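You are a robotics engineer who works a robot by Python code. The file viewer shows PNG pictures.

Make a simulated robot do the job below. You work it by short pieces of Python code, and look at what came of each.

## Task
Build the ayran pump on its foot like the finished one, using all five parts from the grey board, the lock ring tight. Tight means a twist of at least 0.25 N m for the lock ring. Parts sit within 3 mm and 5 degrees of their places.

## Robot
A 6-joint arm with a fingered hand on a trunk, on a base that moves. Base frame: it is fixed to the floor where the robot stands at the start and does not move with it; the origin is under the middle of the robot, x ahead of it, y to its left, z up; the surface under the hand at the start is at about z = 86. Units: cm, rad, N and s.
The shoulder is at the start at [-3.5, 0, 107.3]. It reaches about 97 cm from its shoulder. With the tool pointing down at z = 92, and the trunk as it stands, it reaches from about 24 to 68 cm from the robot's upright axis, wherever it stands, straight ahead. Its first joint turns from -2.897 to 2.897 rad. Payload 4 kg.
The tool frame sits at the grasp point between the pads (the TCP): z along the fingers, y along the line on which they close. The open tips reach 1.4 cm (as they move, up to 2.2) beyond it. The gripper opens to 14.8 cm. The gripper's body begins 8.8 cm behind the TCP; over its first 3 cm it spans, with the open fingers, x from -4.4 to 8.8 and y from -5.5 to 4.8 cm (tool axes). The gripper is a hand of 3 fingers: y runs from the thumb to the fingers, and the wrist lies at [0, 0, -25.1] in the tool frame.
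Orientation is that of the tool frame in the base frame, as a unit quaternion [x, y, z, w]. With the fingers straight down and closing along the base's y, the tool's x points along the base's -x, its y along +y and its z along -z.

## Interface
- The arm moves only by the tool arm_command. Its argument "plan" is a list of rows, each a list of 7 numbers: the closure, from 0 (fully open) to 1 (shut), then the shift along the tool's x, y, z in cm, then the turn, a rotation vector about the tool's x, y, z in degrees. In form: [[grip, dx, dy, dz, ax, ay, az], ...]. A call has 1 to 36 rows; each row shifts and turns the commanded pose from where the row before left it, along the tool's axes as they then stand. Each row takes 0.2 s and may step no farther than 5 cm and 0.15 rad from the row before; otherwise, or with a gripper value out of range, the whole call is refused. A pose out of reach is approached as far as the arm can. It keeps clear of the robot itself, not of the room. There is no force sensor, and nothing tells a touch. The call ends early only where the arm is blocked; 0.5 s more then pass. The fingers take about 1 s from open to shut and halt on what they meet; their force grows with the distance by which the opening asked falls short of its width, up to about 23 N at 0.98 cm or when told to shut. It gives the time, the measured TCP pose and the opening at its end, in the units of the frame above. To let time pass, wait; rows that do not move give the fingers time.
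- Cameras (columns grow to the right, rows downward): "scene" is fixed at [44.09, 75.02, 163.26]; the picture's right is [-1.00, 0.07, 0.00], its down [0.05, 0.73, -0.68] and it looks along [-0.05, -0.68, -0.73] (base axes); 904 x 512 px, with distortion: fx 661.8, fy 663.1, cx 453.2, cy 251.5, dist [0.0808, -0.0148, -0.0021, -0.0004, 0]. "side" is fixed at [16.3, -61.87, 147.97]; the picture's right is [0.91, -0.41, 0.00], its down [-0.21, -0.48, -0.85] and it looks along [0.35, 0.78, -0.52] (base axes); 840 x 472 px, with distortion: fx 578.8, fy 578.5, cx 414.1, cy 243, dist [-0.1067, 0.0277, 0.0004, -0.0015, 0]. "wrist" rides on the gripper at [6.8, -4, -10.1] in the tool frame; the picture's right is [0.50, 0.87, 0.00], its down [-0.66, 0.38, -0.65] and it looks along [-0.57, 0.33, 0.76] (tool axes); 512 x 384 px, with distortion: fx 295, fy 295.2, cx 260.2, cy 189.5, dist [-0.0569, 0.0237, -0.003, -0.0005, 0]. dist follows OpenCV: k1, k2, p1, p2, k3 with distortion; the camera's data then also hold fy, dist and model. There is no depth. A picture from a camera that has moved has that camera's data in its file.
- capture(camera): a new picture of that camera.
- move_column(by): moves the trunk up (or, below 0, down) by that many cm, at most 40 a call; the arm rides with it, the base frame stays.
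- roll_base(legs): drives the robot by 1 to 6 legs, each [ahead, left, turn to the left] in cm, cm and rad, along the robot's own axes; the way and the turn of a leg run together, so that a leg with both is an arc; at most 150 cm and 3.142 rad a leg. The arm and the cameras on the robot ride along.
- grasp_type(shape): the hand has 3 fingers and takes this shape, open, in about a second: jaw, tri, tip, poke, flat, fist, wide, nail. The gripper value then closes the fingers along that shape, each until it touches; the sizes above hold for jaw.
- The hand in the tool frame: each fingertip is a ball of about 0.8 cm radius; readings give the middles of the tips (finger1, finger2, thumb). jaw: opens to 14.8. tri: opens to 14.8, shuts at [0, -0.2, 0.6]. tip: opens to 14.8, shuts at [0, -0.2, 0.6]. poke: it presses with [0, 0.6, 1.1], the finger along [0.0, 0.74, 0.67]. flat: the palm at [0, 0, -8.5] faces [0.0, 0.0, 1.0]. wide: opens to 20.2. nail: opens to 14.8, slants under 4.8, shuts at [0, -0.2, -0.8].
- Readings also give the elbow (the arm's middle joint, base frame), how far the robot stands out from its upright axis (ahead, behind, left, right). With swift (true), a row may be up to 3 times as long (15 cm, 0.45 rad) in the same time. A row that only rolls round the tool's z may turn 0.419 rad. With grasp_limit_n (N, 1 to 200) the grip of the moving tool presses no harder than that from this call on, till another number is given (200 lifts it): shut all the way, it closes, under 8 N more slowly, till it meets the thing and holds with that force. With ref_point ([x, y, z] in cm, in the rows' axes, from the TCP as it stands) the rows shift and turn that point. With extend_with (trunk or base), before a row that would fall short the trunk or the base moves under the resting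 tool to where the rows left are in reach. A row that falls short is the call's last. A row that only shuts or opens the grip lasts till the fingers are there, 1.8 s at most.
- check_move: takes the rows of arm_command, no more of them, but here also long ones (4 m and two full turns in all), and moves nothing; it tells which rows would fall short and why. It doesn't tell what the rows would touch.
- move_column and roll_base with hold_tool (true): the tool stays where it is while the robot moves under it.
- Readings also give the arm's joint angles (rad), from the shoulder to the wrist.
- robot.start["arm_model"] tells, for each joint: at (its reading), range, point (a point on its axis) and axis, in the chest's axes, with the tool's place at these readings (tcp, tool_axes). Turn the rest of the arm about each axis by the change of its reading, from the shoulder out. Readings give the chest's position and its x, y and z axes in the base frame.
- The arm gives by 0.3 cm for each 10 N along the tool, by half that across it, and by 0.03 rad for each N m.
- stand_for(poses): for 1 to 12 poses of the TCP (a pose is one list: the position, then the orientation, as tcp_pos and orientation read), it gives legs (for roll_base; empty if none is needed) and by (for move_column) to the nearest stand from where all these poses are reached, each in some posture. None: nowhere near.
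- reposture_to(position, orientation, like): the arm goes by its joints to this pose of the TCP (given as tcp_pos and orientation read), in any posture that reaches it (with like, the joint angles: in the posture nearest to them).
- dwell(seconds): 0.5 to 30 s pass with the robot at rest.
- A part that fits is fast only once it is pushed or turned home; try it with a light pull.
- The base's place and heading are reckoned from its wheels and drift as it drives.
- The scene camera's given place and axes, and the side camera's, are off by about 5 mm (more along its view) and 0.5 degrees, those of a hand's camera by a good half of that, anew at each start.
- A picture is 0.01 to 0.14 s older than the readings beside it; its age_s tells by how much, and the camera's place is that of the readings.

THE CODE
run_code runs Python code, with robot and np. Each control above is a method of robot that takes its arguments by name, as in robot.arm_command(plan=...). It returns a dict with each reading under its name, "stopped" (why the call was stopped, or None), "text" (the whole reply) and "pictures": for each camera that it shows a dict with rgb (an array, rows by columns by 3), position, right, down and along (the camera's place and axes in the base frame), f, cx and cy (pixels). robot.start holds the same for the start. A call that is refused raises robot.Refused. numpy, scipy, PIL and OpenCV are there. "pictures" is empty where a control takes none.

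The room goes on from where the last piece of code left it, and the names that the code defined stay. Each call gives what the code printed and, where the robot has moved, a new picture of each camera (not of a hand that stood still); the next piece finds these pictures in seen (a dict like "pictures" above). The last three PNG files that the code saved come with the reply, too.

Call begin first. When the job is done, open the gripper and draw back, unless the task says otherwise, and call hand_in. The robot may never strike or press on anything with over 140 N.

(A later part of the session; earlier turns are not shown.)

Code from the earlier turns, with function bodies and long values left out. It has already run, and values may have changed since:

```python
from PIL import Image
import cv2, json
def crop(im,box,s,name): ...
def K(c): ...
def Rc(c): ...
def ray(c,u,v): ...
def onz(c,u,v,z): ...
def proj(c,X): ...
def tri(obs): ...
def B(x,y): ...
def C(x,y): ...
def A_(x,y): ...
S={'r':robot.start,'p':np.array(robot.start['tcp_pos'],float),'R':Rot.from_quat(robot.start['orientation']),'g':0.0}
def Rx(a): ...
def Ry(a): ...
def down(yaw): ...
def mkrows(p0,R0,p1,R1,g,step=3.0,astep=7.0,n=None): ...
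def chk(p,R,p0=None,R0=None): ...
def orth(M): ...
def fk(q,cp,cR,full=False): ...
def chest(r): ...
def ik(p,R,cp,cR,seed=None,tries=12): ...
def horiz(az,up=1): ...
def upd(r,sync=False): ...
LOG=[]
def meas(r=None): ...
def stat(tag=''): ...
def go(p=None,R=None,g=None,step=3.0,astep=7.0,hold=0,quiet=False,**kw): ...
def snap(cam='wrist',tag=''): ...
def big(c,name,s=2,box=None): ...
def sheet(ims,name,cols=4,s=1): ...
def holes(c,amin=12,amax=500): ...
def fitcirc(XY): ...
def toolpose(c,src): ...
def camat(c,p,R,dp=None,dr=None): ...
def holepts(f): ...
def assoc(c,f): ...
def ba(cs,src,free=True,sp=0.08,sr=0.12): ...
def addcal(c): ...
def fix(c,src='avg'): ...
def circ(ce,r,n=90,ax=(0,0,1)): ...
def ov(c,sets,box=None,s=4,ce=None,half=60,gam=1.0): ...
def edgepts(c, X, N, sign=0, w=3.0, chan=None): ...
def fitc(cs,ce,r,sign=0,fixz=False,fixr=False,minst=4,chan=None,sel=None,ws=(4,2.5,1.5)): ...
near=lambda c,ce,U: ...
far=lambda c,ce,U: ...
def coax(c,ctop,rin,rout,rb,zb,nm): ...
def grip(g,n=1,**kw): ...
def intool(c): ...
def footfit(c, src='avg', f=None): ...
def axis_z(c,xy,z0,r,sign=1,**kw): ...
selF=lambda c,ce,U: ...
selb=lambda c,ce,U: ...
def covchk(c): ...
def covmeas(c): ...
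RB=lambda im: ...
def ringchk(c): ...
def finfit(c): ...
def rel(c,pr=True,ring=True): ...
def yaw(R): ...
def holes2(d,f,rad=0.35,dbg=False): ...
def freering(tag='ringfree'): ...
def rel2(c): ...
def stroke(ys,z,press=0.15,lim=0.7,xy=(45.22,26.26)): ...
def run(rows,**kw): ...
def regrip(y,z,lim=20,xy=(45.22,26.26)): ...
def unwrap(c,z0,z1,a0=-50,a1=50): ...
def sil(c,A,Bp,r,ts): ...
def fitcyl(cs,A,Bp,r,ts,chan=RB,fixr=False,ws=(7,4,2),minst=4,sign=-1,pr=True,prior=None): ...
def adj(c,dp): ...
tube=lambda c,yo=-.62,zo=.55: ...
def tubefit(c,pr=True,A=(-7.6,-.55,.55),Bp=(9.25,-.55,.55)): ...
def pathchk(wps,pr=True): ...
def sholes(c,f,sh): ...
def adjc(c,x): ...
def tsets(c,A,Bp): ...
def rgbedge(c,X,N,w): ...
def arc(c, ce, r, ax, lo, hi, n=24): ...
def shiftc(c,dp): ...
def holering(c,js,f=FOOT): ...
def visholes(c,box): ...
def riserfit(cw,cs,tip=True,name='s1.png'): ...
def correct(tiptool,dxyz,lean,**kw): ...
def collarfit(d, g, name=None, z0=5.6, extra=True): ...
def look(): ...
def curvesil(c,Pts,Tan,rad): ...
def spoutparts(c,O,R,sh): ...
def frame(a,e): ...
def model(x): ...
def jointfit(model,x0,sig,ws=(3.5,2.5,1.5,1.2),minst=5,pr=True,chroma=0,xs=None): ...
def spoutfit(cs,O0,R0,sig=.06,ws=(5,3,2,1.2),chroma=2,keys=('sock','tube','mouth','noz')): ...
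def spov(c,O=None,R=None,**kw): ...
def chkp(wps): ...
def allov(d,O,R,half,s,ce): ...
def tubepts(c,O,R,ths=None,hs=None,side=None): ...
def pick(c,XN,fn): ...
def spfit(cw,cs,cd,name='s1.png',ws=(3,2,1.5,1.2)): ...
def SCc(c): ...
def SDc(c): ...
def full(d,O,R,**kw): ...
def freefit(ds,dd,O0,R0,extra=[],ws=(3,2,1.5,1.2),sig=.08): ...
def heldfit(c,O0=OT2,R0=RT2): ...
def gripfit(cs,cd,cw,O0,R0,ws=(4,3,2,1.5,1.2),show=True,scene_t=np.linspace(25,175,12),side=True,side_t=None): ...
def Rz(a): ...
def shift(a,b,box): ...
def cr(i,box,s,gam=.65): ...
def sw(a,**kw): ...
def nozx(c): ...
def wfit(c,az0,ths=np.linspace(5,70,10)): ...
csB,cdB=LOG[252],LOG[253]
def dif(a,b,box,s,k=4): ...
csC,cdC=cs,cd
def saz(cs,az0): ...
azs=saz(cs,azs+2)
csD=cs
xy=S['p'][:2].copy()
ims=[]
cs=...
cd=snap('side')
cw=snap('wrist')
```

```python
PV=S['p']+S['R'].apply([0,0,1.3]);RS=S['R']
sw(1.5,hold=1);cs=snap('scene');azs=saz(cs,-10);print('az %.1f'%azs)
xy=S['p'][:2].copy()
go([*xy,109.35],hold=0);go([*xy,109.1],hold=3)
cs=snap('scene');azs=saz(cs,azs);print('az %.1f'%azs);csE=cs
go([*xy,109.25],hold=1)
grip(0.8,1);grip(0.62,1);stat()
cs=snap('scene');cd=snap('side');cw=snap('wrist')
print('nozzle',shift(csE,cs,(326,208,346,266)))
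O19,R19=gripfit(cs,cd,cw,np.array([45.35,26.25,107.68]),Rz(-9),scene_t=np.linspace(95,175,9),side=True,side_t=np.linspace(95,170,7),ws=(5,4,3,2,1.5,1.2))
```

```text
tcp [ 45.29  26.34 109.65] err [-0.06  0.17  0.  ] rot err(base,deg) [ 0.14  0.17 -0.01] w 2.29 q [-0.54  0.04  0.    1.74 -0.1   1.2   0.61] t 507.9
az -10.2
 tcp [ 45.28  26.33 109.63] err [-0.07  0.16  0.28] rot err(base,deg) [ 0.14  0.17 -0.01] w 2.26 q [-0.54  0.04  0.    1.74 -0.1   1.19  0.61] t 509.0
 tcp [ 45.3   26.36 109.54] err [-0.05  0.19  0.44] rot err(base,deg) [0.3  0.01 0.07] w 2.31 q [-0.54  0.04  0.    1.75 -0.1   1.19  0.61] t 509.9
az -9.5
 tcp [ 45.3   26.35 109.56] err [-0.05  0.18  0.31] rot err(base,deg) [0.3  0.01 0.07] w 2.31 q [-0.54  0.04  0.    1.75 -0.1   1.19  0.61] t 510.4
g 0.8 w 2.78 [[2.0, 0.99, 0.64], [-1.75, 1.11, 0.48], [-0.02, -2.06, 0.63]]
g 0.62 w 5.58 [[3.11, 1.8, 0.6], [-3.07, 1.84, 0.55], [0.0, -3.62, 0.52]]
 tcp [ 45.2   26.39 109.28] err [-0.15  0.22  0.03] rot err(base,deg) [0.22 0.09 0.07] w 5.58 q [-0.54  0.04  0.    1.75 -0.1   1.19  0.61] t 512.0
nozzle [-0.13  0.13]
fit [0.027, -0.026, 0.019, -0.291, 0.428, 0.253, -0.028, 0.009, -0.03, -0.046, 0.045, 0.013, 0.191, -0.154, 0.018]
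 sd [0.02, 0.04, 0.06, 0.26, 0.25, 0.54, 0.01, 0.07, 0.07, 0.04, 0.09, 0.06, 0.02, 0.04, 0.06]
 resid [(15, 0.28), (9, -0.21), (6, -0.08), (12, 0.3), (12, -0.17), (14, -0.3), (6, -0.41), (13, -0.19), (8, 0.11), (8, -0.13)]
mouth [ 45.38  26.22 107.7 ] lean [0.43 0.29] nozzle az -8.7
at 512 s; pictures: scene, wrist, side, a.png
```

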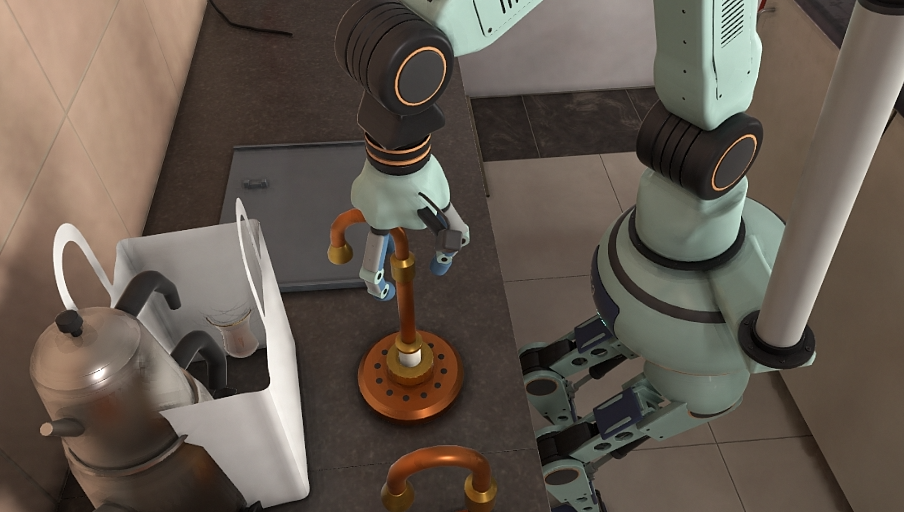

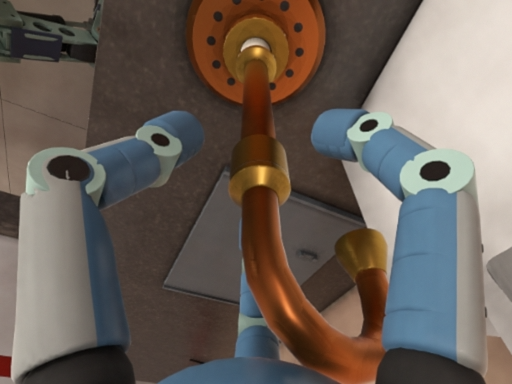

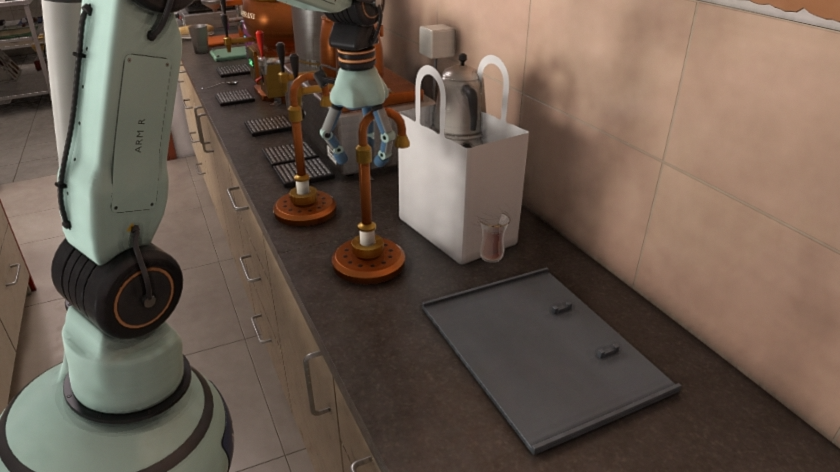

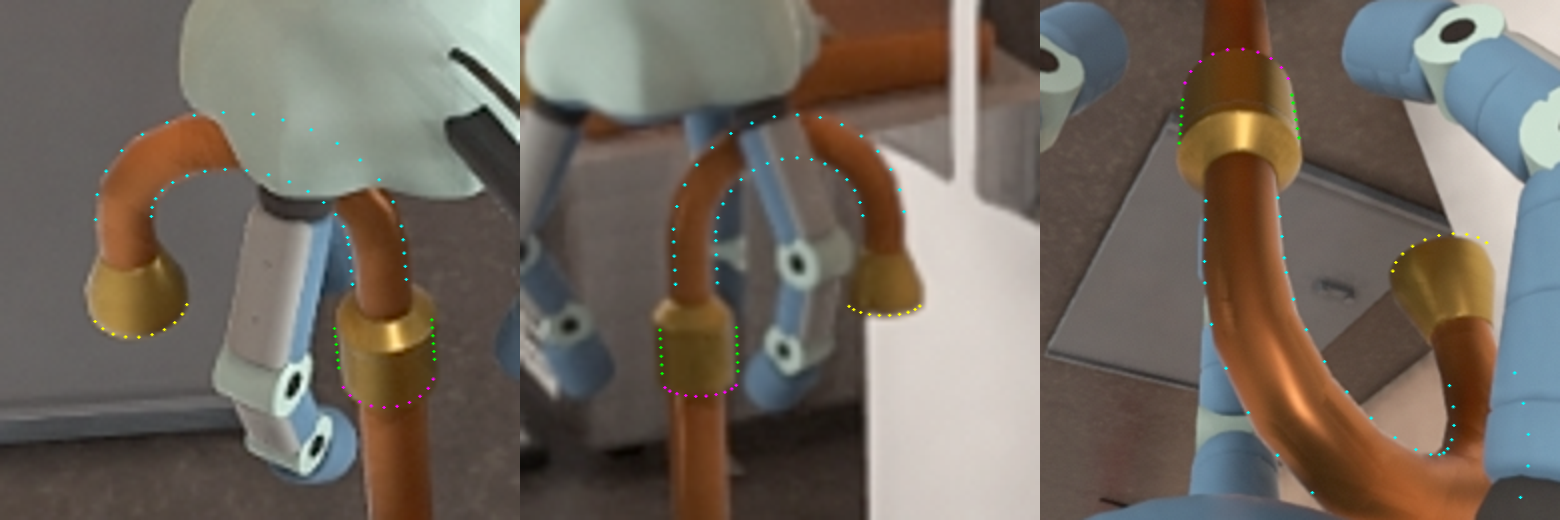

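```python
go([*xy,111],down(-99),step=1,quiet=True)
go([*xy,116],step=2,quiet=True)
go([*xy,126],step=3,quiet=True)
go([38,16,128],down(-100),g=0.6,step=4)
robot.dwell(seconds=3)
cs=snap('scene');cd=snap('side')
Oc,Rc_=freefit(SCc(cs),SDc(cd),np.array([45.33,26.33,107.7]),Rz(-9))
sheet(dif(csB,cs,(378,322,443,387),8)+dif(csC,cs,(378,322,443,387),8),'b.png',3)
ce=(Oc+[3,0,4])[None]
sheet([full(SCc(cs),Oc,Rc_,ce=ce,half=65,s=6),full(SDc(cd),Oc,Rc_,ce=ce,half=39,s=10)],'a.png',2)
Image.fromarray((255*(cd['rgb']/255.)**.8).astype(np.uint8)).crop((260,60,430,290)).resize((850,1150),Image.BICUBIC).save('c.png')
```

```text
tcp [ 38.03  15.99 128.19] err [ 0.03 -0.01  0.19] rot err(base,deg) [0.18 0.15 0.34] w 5.95 q [-0.39 -0.24  0.    1.52 -0.06  1.71  0.55] t 516.7
fit [0.004, -0.021, 0.133, 0.02, 0.106, -0.547, -0.03, -0.142, -0.039, 0.02, 0.195, 0.035]
 sd [0.02, 0.09, 0.1, 0.37, 0.23, 0.49, 0.01, 0.13, 0.08, 0.06, 0.19, 0.08]
 resid [(9, 0.24), (5, -0.13), (7, -0.15), (6, -0.06), (13, -0.2), (10, -0.23), (4, -0.39), (7, -0.21), (3, -0.53), (14, -0.31), (21, 0.19), (16, 0.25)]
mouth [ 45.33  26.31 107.83] lean [ 0.11 -0.02] nozzle az -9.5
at 520 s; pictures: scene, wrist, side, b.png, a.png, c.png
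```

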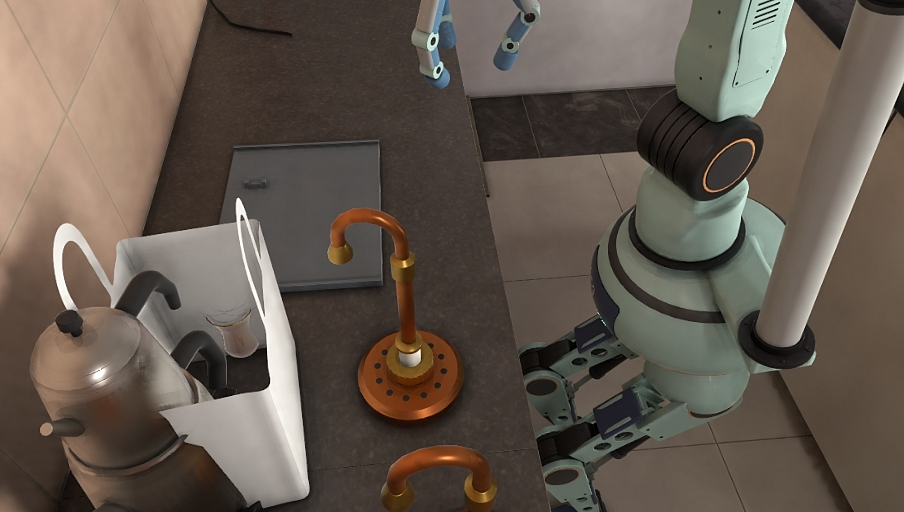

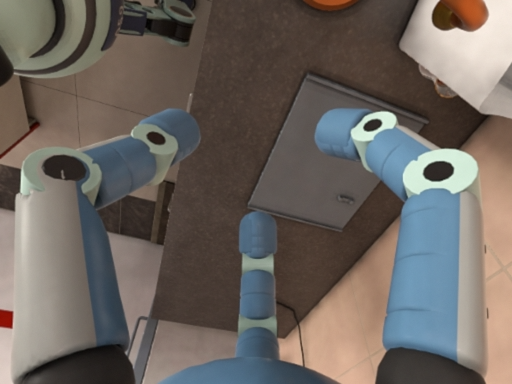

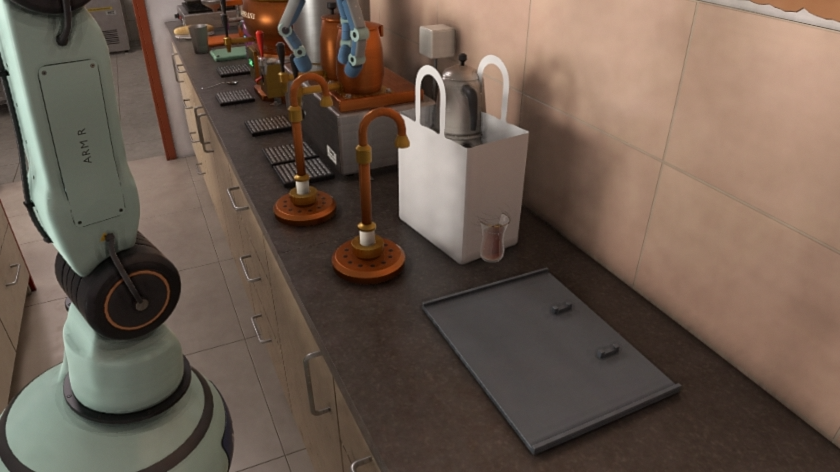

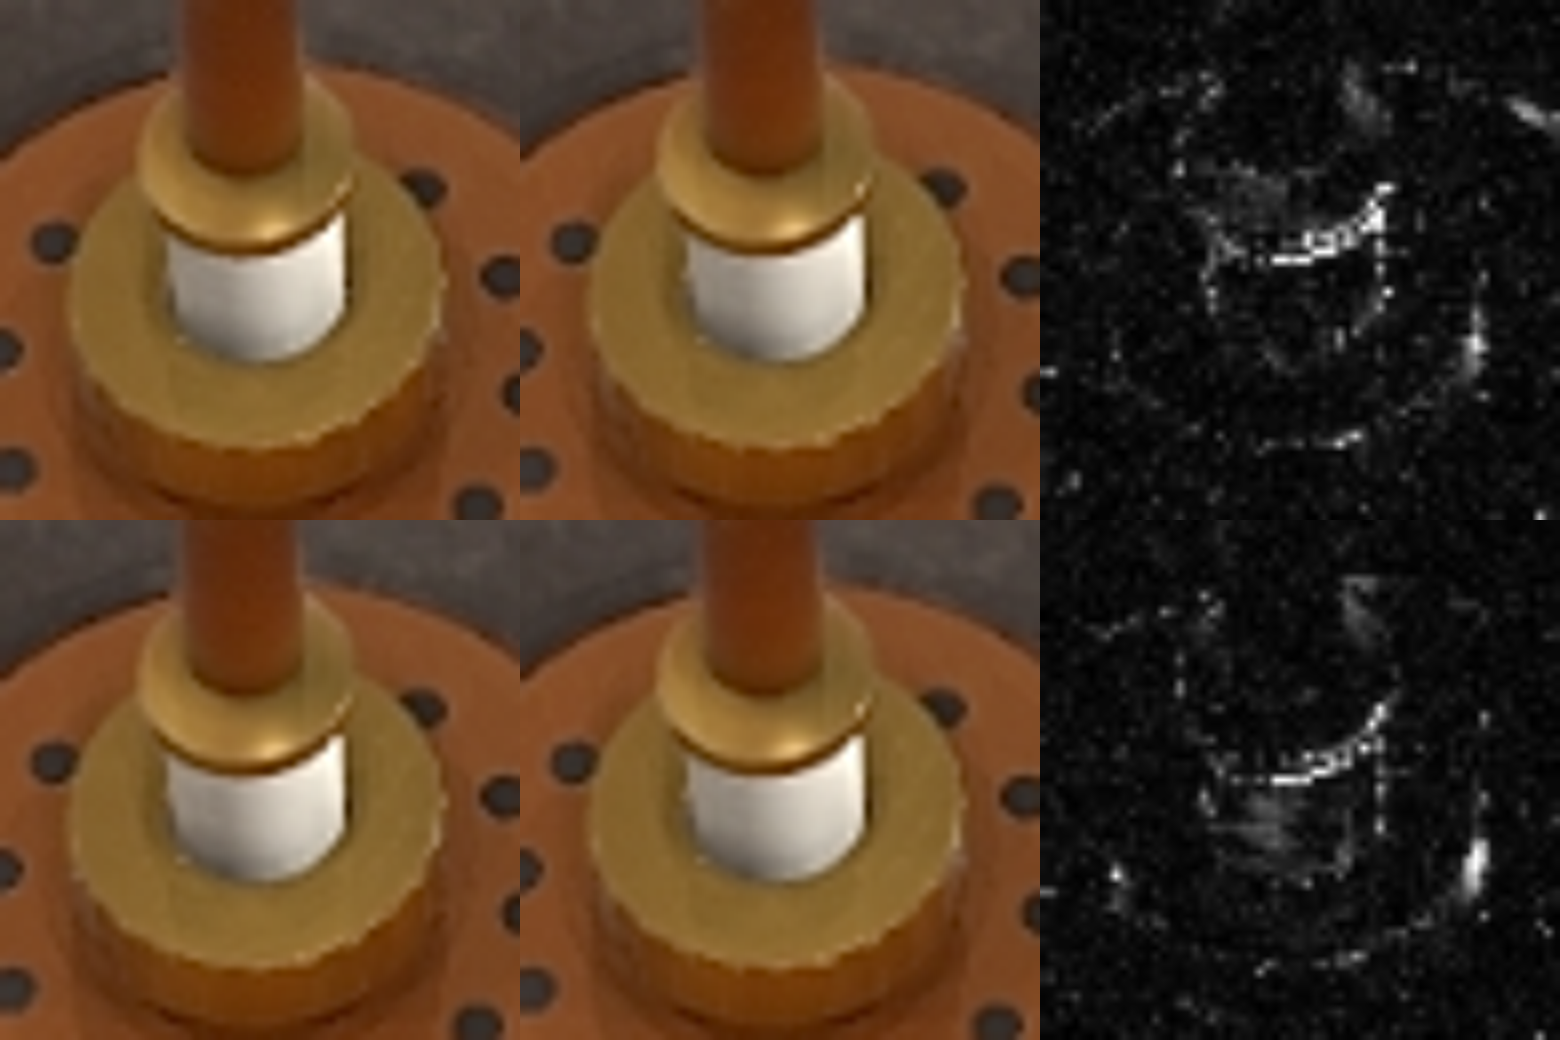

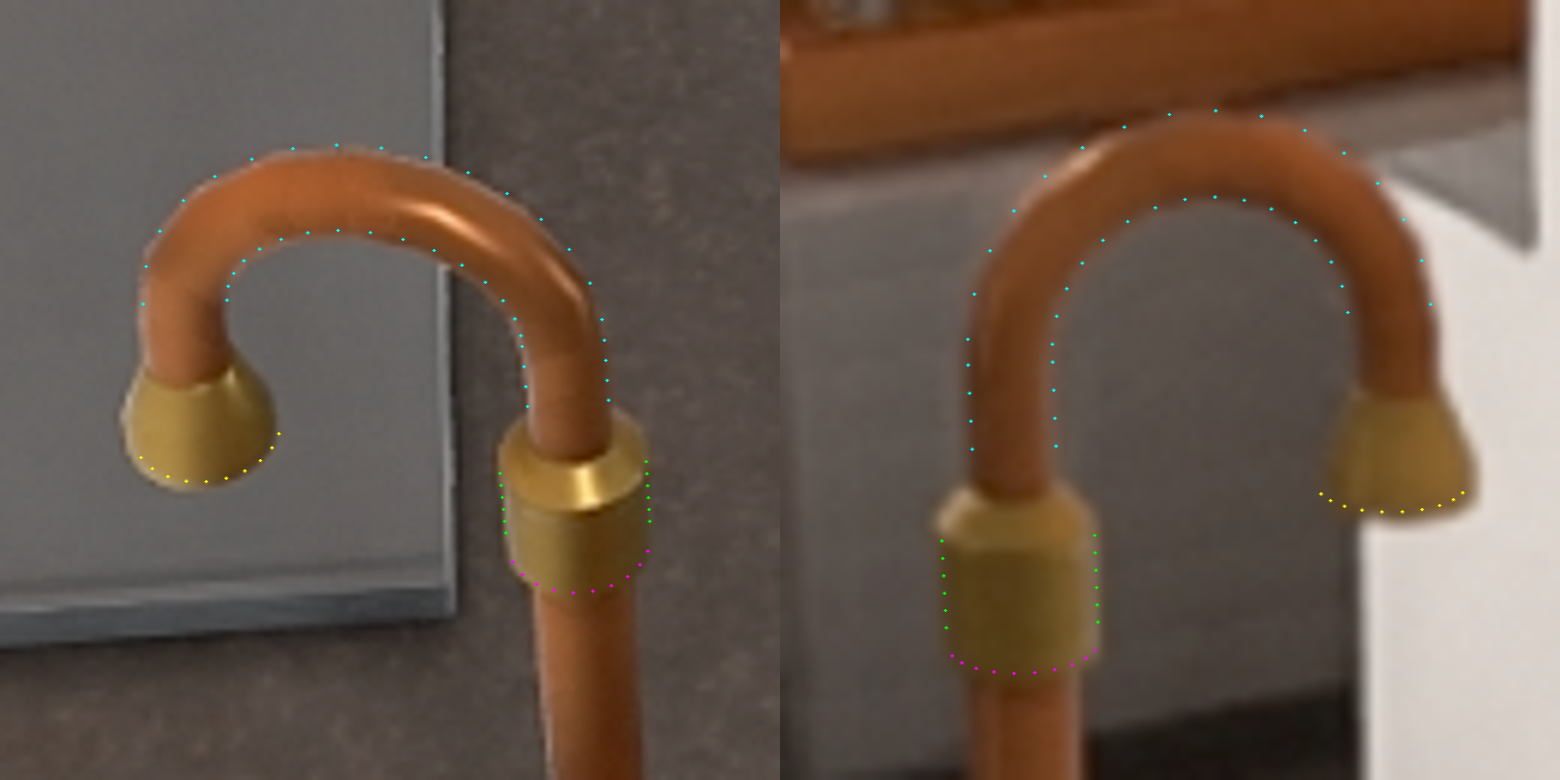

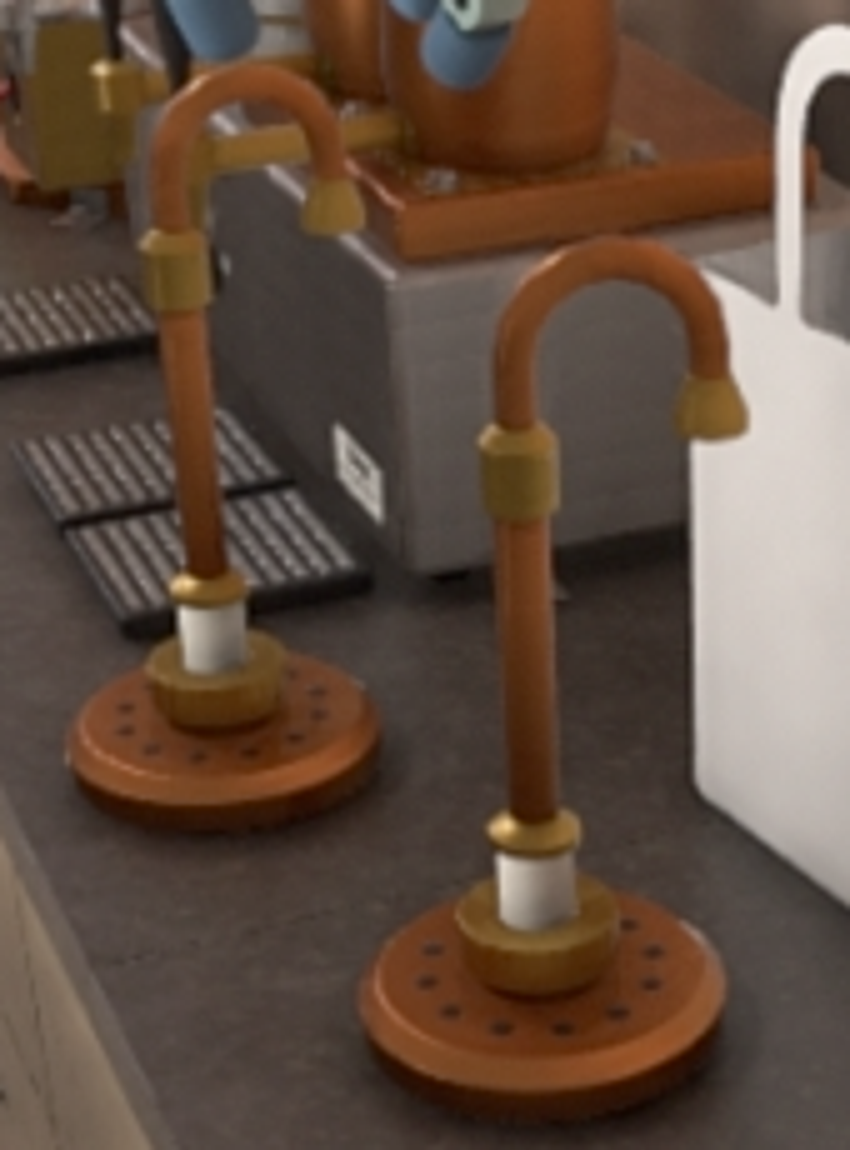

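```python
from scipy.ndimage import map_coordinates,gaussian_filter1d
SCN=[(i,c) for i,c in enumerate(LOG) if c['cam']=='scene' and i>125]
ref=SCc(cs)
def strip(c,zs=np.linspace(90.0,90.9,8),r=2.95,th=np.radians(np.arange(30,150.1,.5))):
    out=[]
    for z in zs:
        X=np.c_[45.31+r*np.cos(th),26.40+r*np.sin(th),np.full(len(th),z)];u=proj(ref,X)
        out.append(map_coordinates(c['rgb'].astype(float)[:,:,:2].sum(2),[u[:,1],u[:,0]],order=3))
    return np.array(out)
th=np.radians(np.arange(0,360,6));
for r in (2.95,):
    sheet([ov(ref,[np.c_[45.31+r*np.cos(th),26.4+r*np.sin(th),np.full(len(th),z)] for z in (90.0,91.1)],box=(378,335,443,400),s=10,gam=.7)],'a.png',1)
rows=[];sig={}
for i,c in SCN:
    s=strip(c).mean(0);s=s-gaussian_filter1d(s,14);sig[i]=s;rows+= [s]*8
im=np.clip(128+np.array(rows)*22,0,255).astype(np.uint8)
Image.fromarray(cv2.resize(im,None,fx=4,fy=2,interpolation=cv2.INTER_NEAREST)).save('b.png')
t=np.radians(np.arange(30,150.1,.5));w=np.hanning(len(t))
m=np.mean(list(sig.values()),0)
print({n:round(abs((m*w*np.exp(-1j*n*t)).sum())) for n in range(12,50,2)})
print([i for i,c in SCN])
```

```text
{12: 31, 14: 17, 16: 12, 18: 20, 20: 88, 22: 125, 24: 79, 26: 34, 28: 54, 30: 28, 32: 12, 34: 17, 36: 5, 38: 8, 40: 17, 42: 33, 44: 40, 46: 21, 48: 15}
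[150, 152, 154, 156, 158, 160, 162, 164, 166, 168, 170, 186, 189, 192, 195, 198, 201, 204, 207, 210, 214, 217, 221, 222, 225, 228, 231, 234, 237, 240, 243, 246, 249, 252, 256, 258, 266, 269, 275, 278, 279, 280, 281, 282, 283, 284, 287, 290, 293, 296, 297, 298, 301, 302, 303, 306]
at 520 s; pictures: a.png, b.png
```

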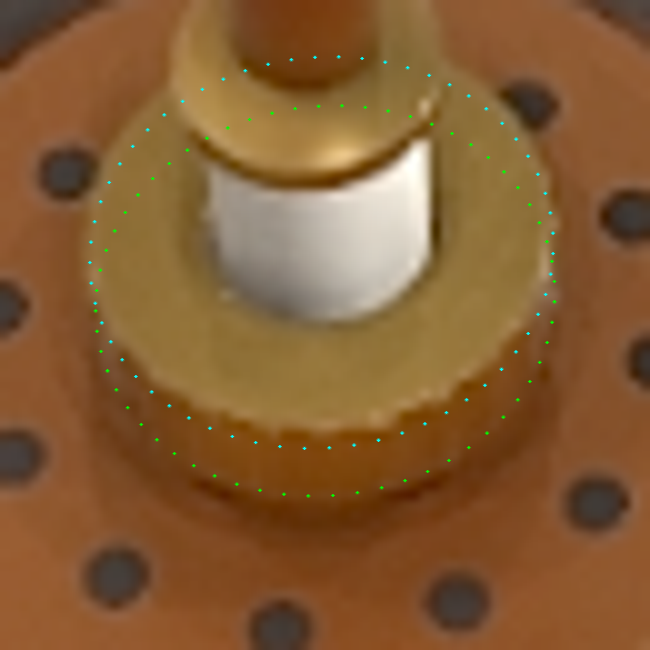

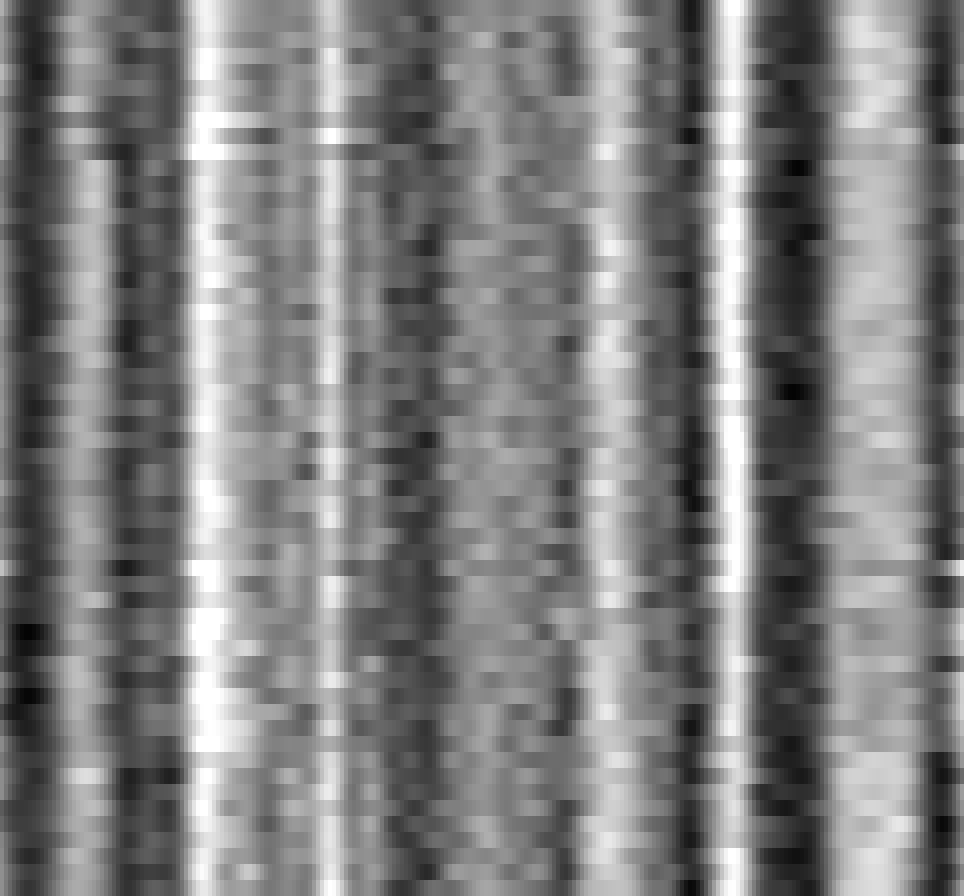

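```python
go([42,3,128],down(-100),g=0.0,step=4)
r=robot.dwell(seconds=5)
cs2=snap('scene');cd2=snap('side')
print('spout',shift(cs,cs2,(322,200,420,285)),'foot',shift(cs,cs2,(355,330,470,425)))
s0=robot.start['pictures']['scene'];d0=robot.start['pictures']['side']
print('finished pump',shift(s0,cs2,(375,438,505,511)),shift(d0,cd2,(270,170,338,228)),'bag',shift(s0,cs2,(110,330,310,505)),'glass',shift(d0,cd2,(476,210,514,266)),'board',shift(d0,cd2,(600,370,690,420)))
sheet([s0['rgb'][:472,:840],cs2['rgb'][:472,:840],d0['rgb'],cd2['rgb']],'a.png',2,0.95)
print(S['r']['width'])
```

```text
tcp [ 42.08   3.19 128.2 ] err [0.08 0.19 0.2 ] rot err(base,deg) [0.35 0.29 0.1 ] w 14.79 q [ 0.1  -0.18  0.    1.45  0.02  1.72  0.08] t 520.9
spout [-0.   -0.02] foot [-0.03  0.02]
finished pump [-0.01  0.02] [-0.01 -0.  ] bag [-0.09  0.05] glass [-0.13  0.02] board [0.82 0.15]
14.79
at 526 s; pictures: scene, wrist, side, a.png
```

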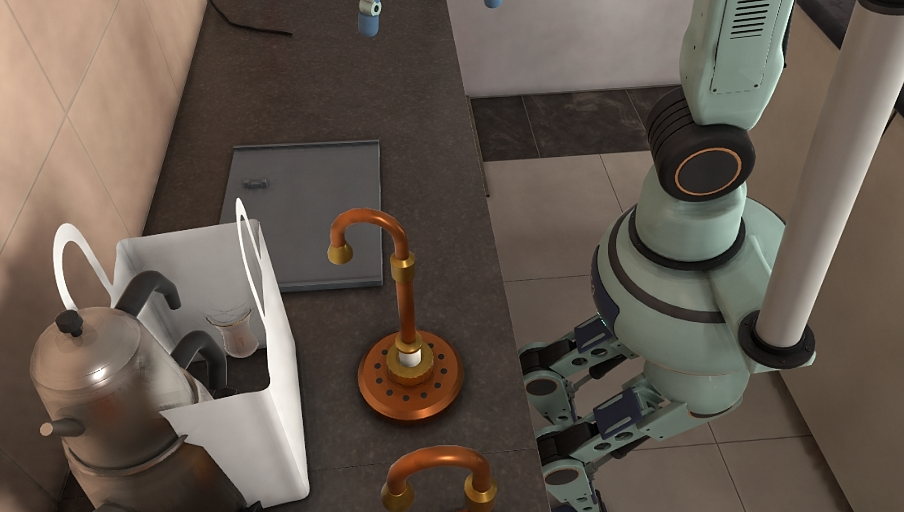

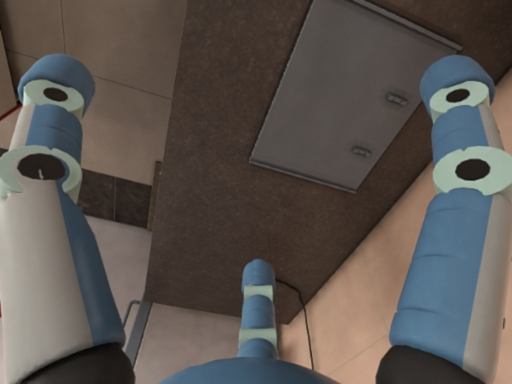

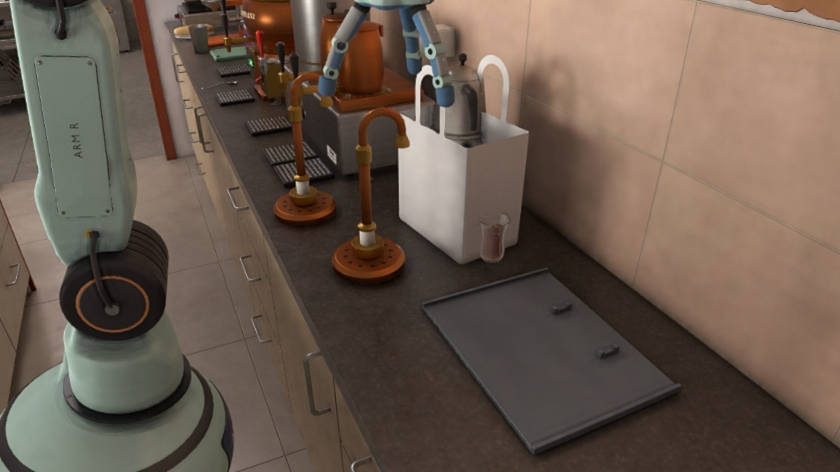

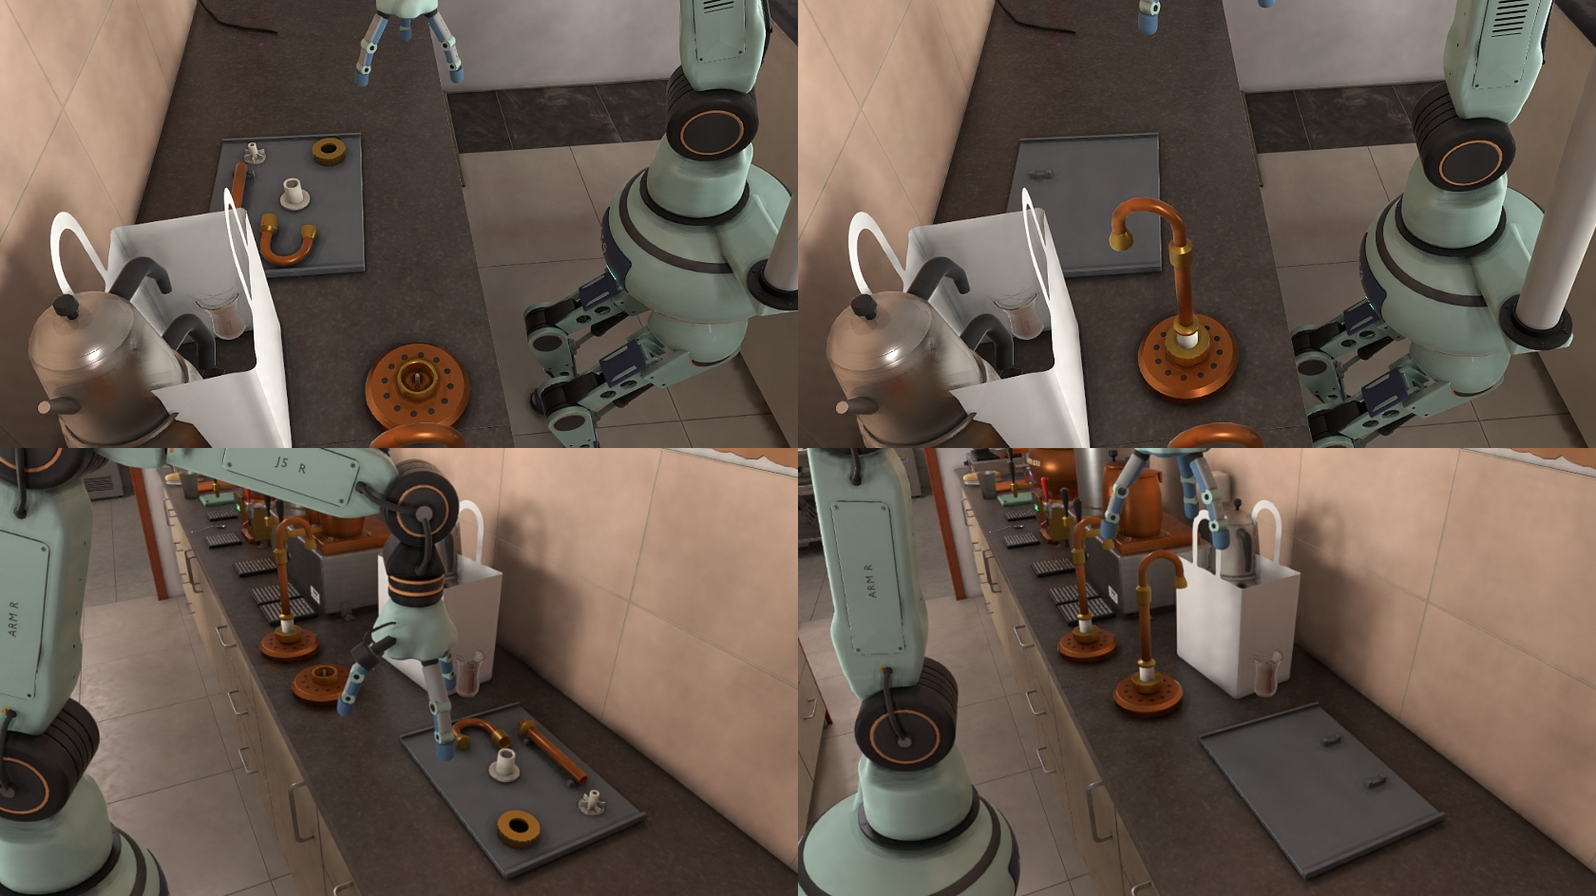

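Request:
hand_in()

```text
Handed in.
```

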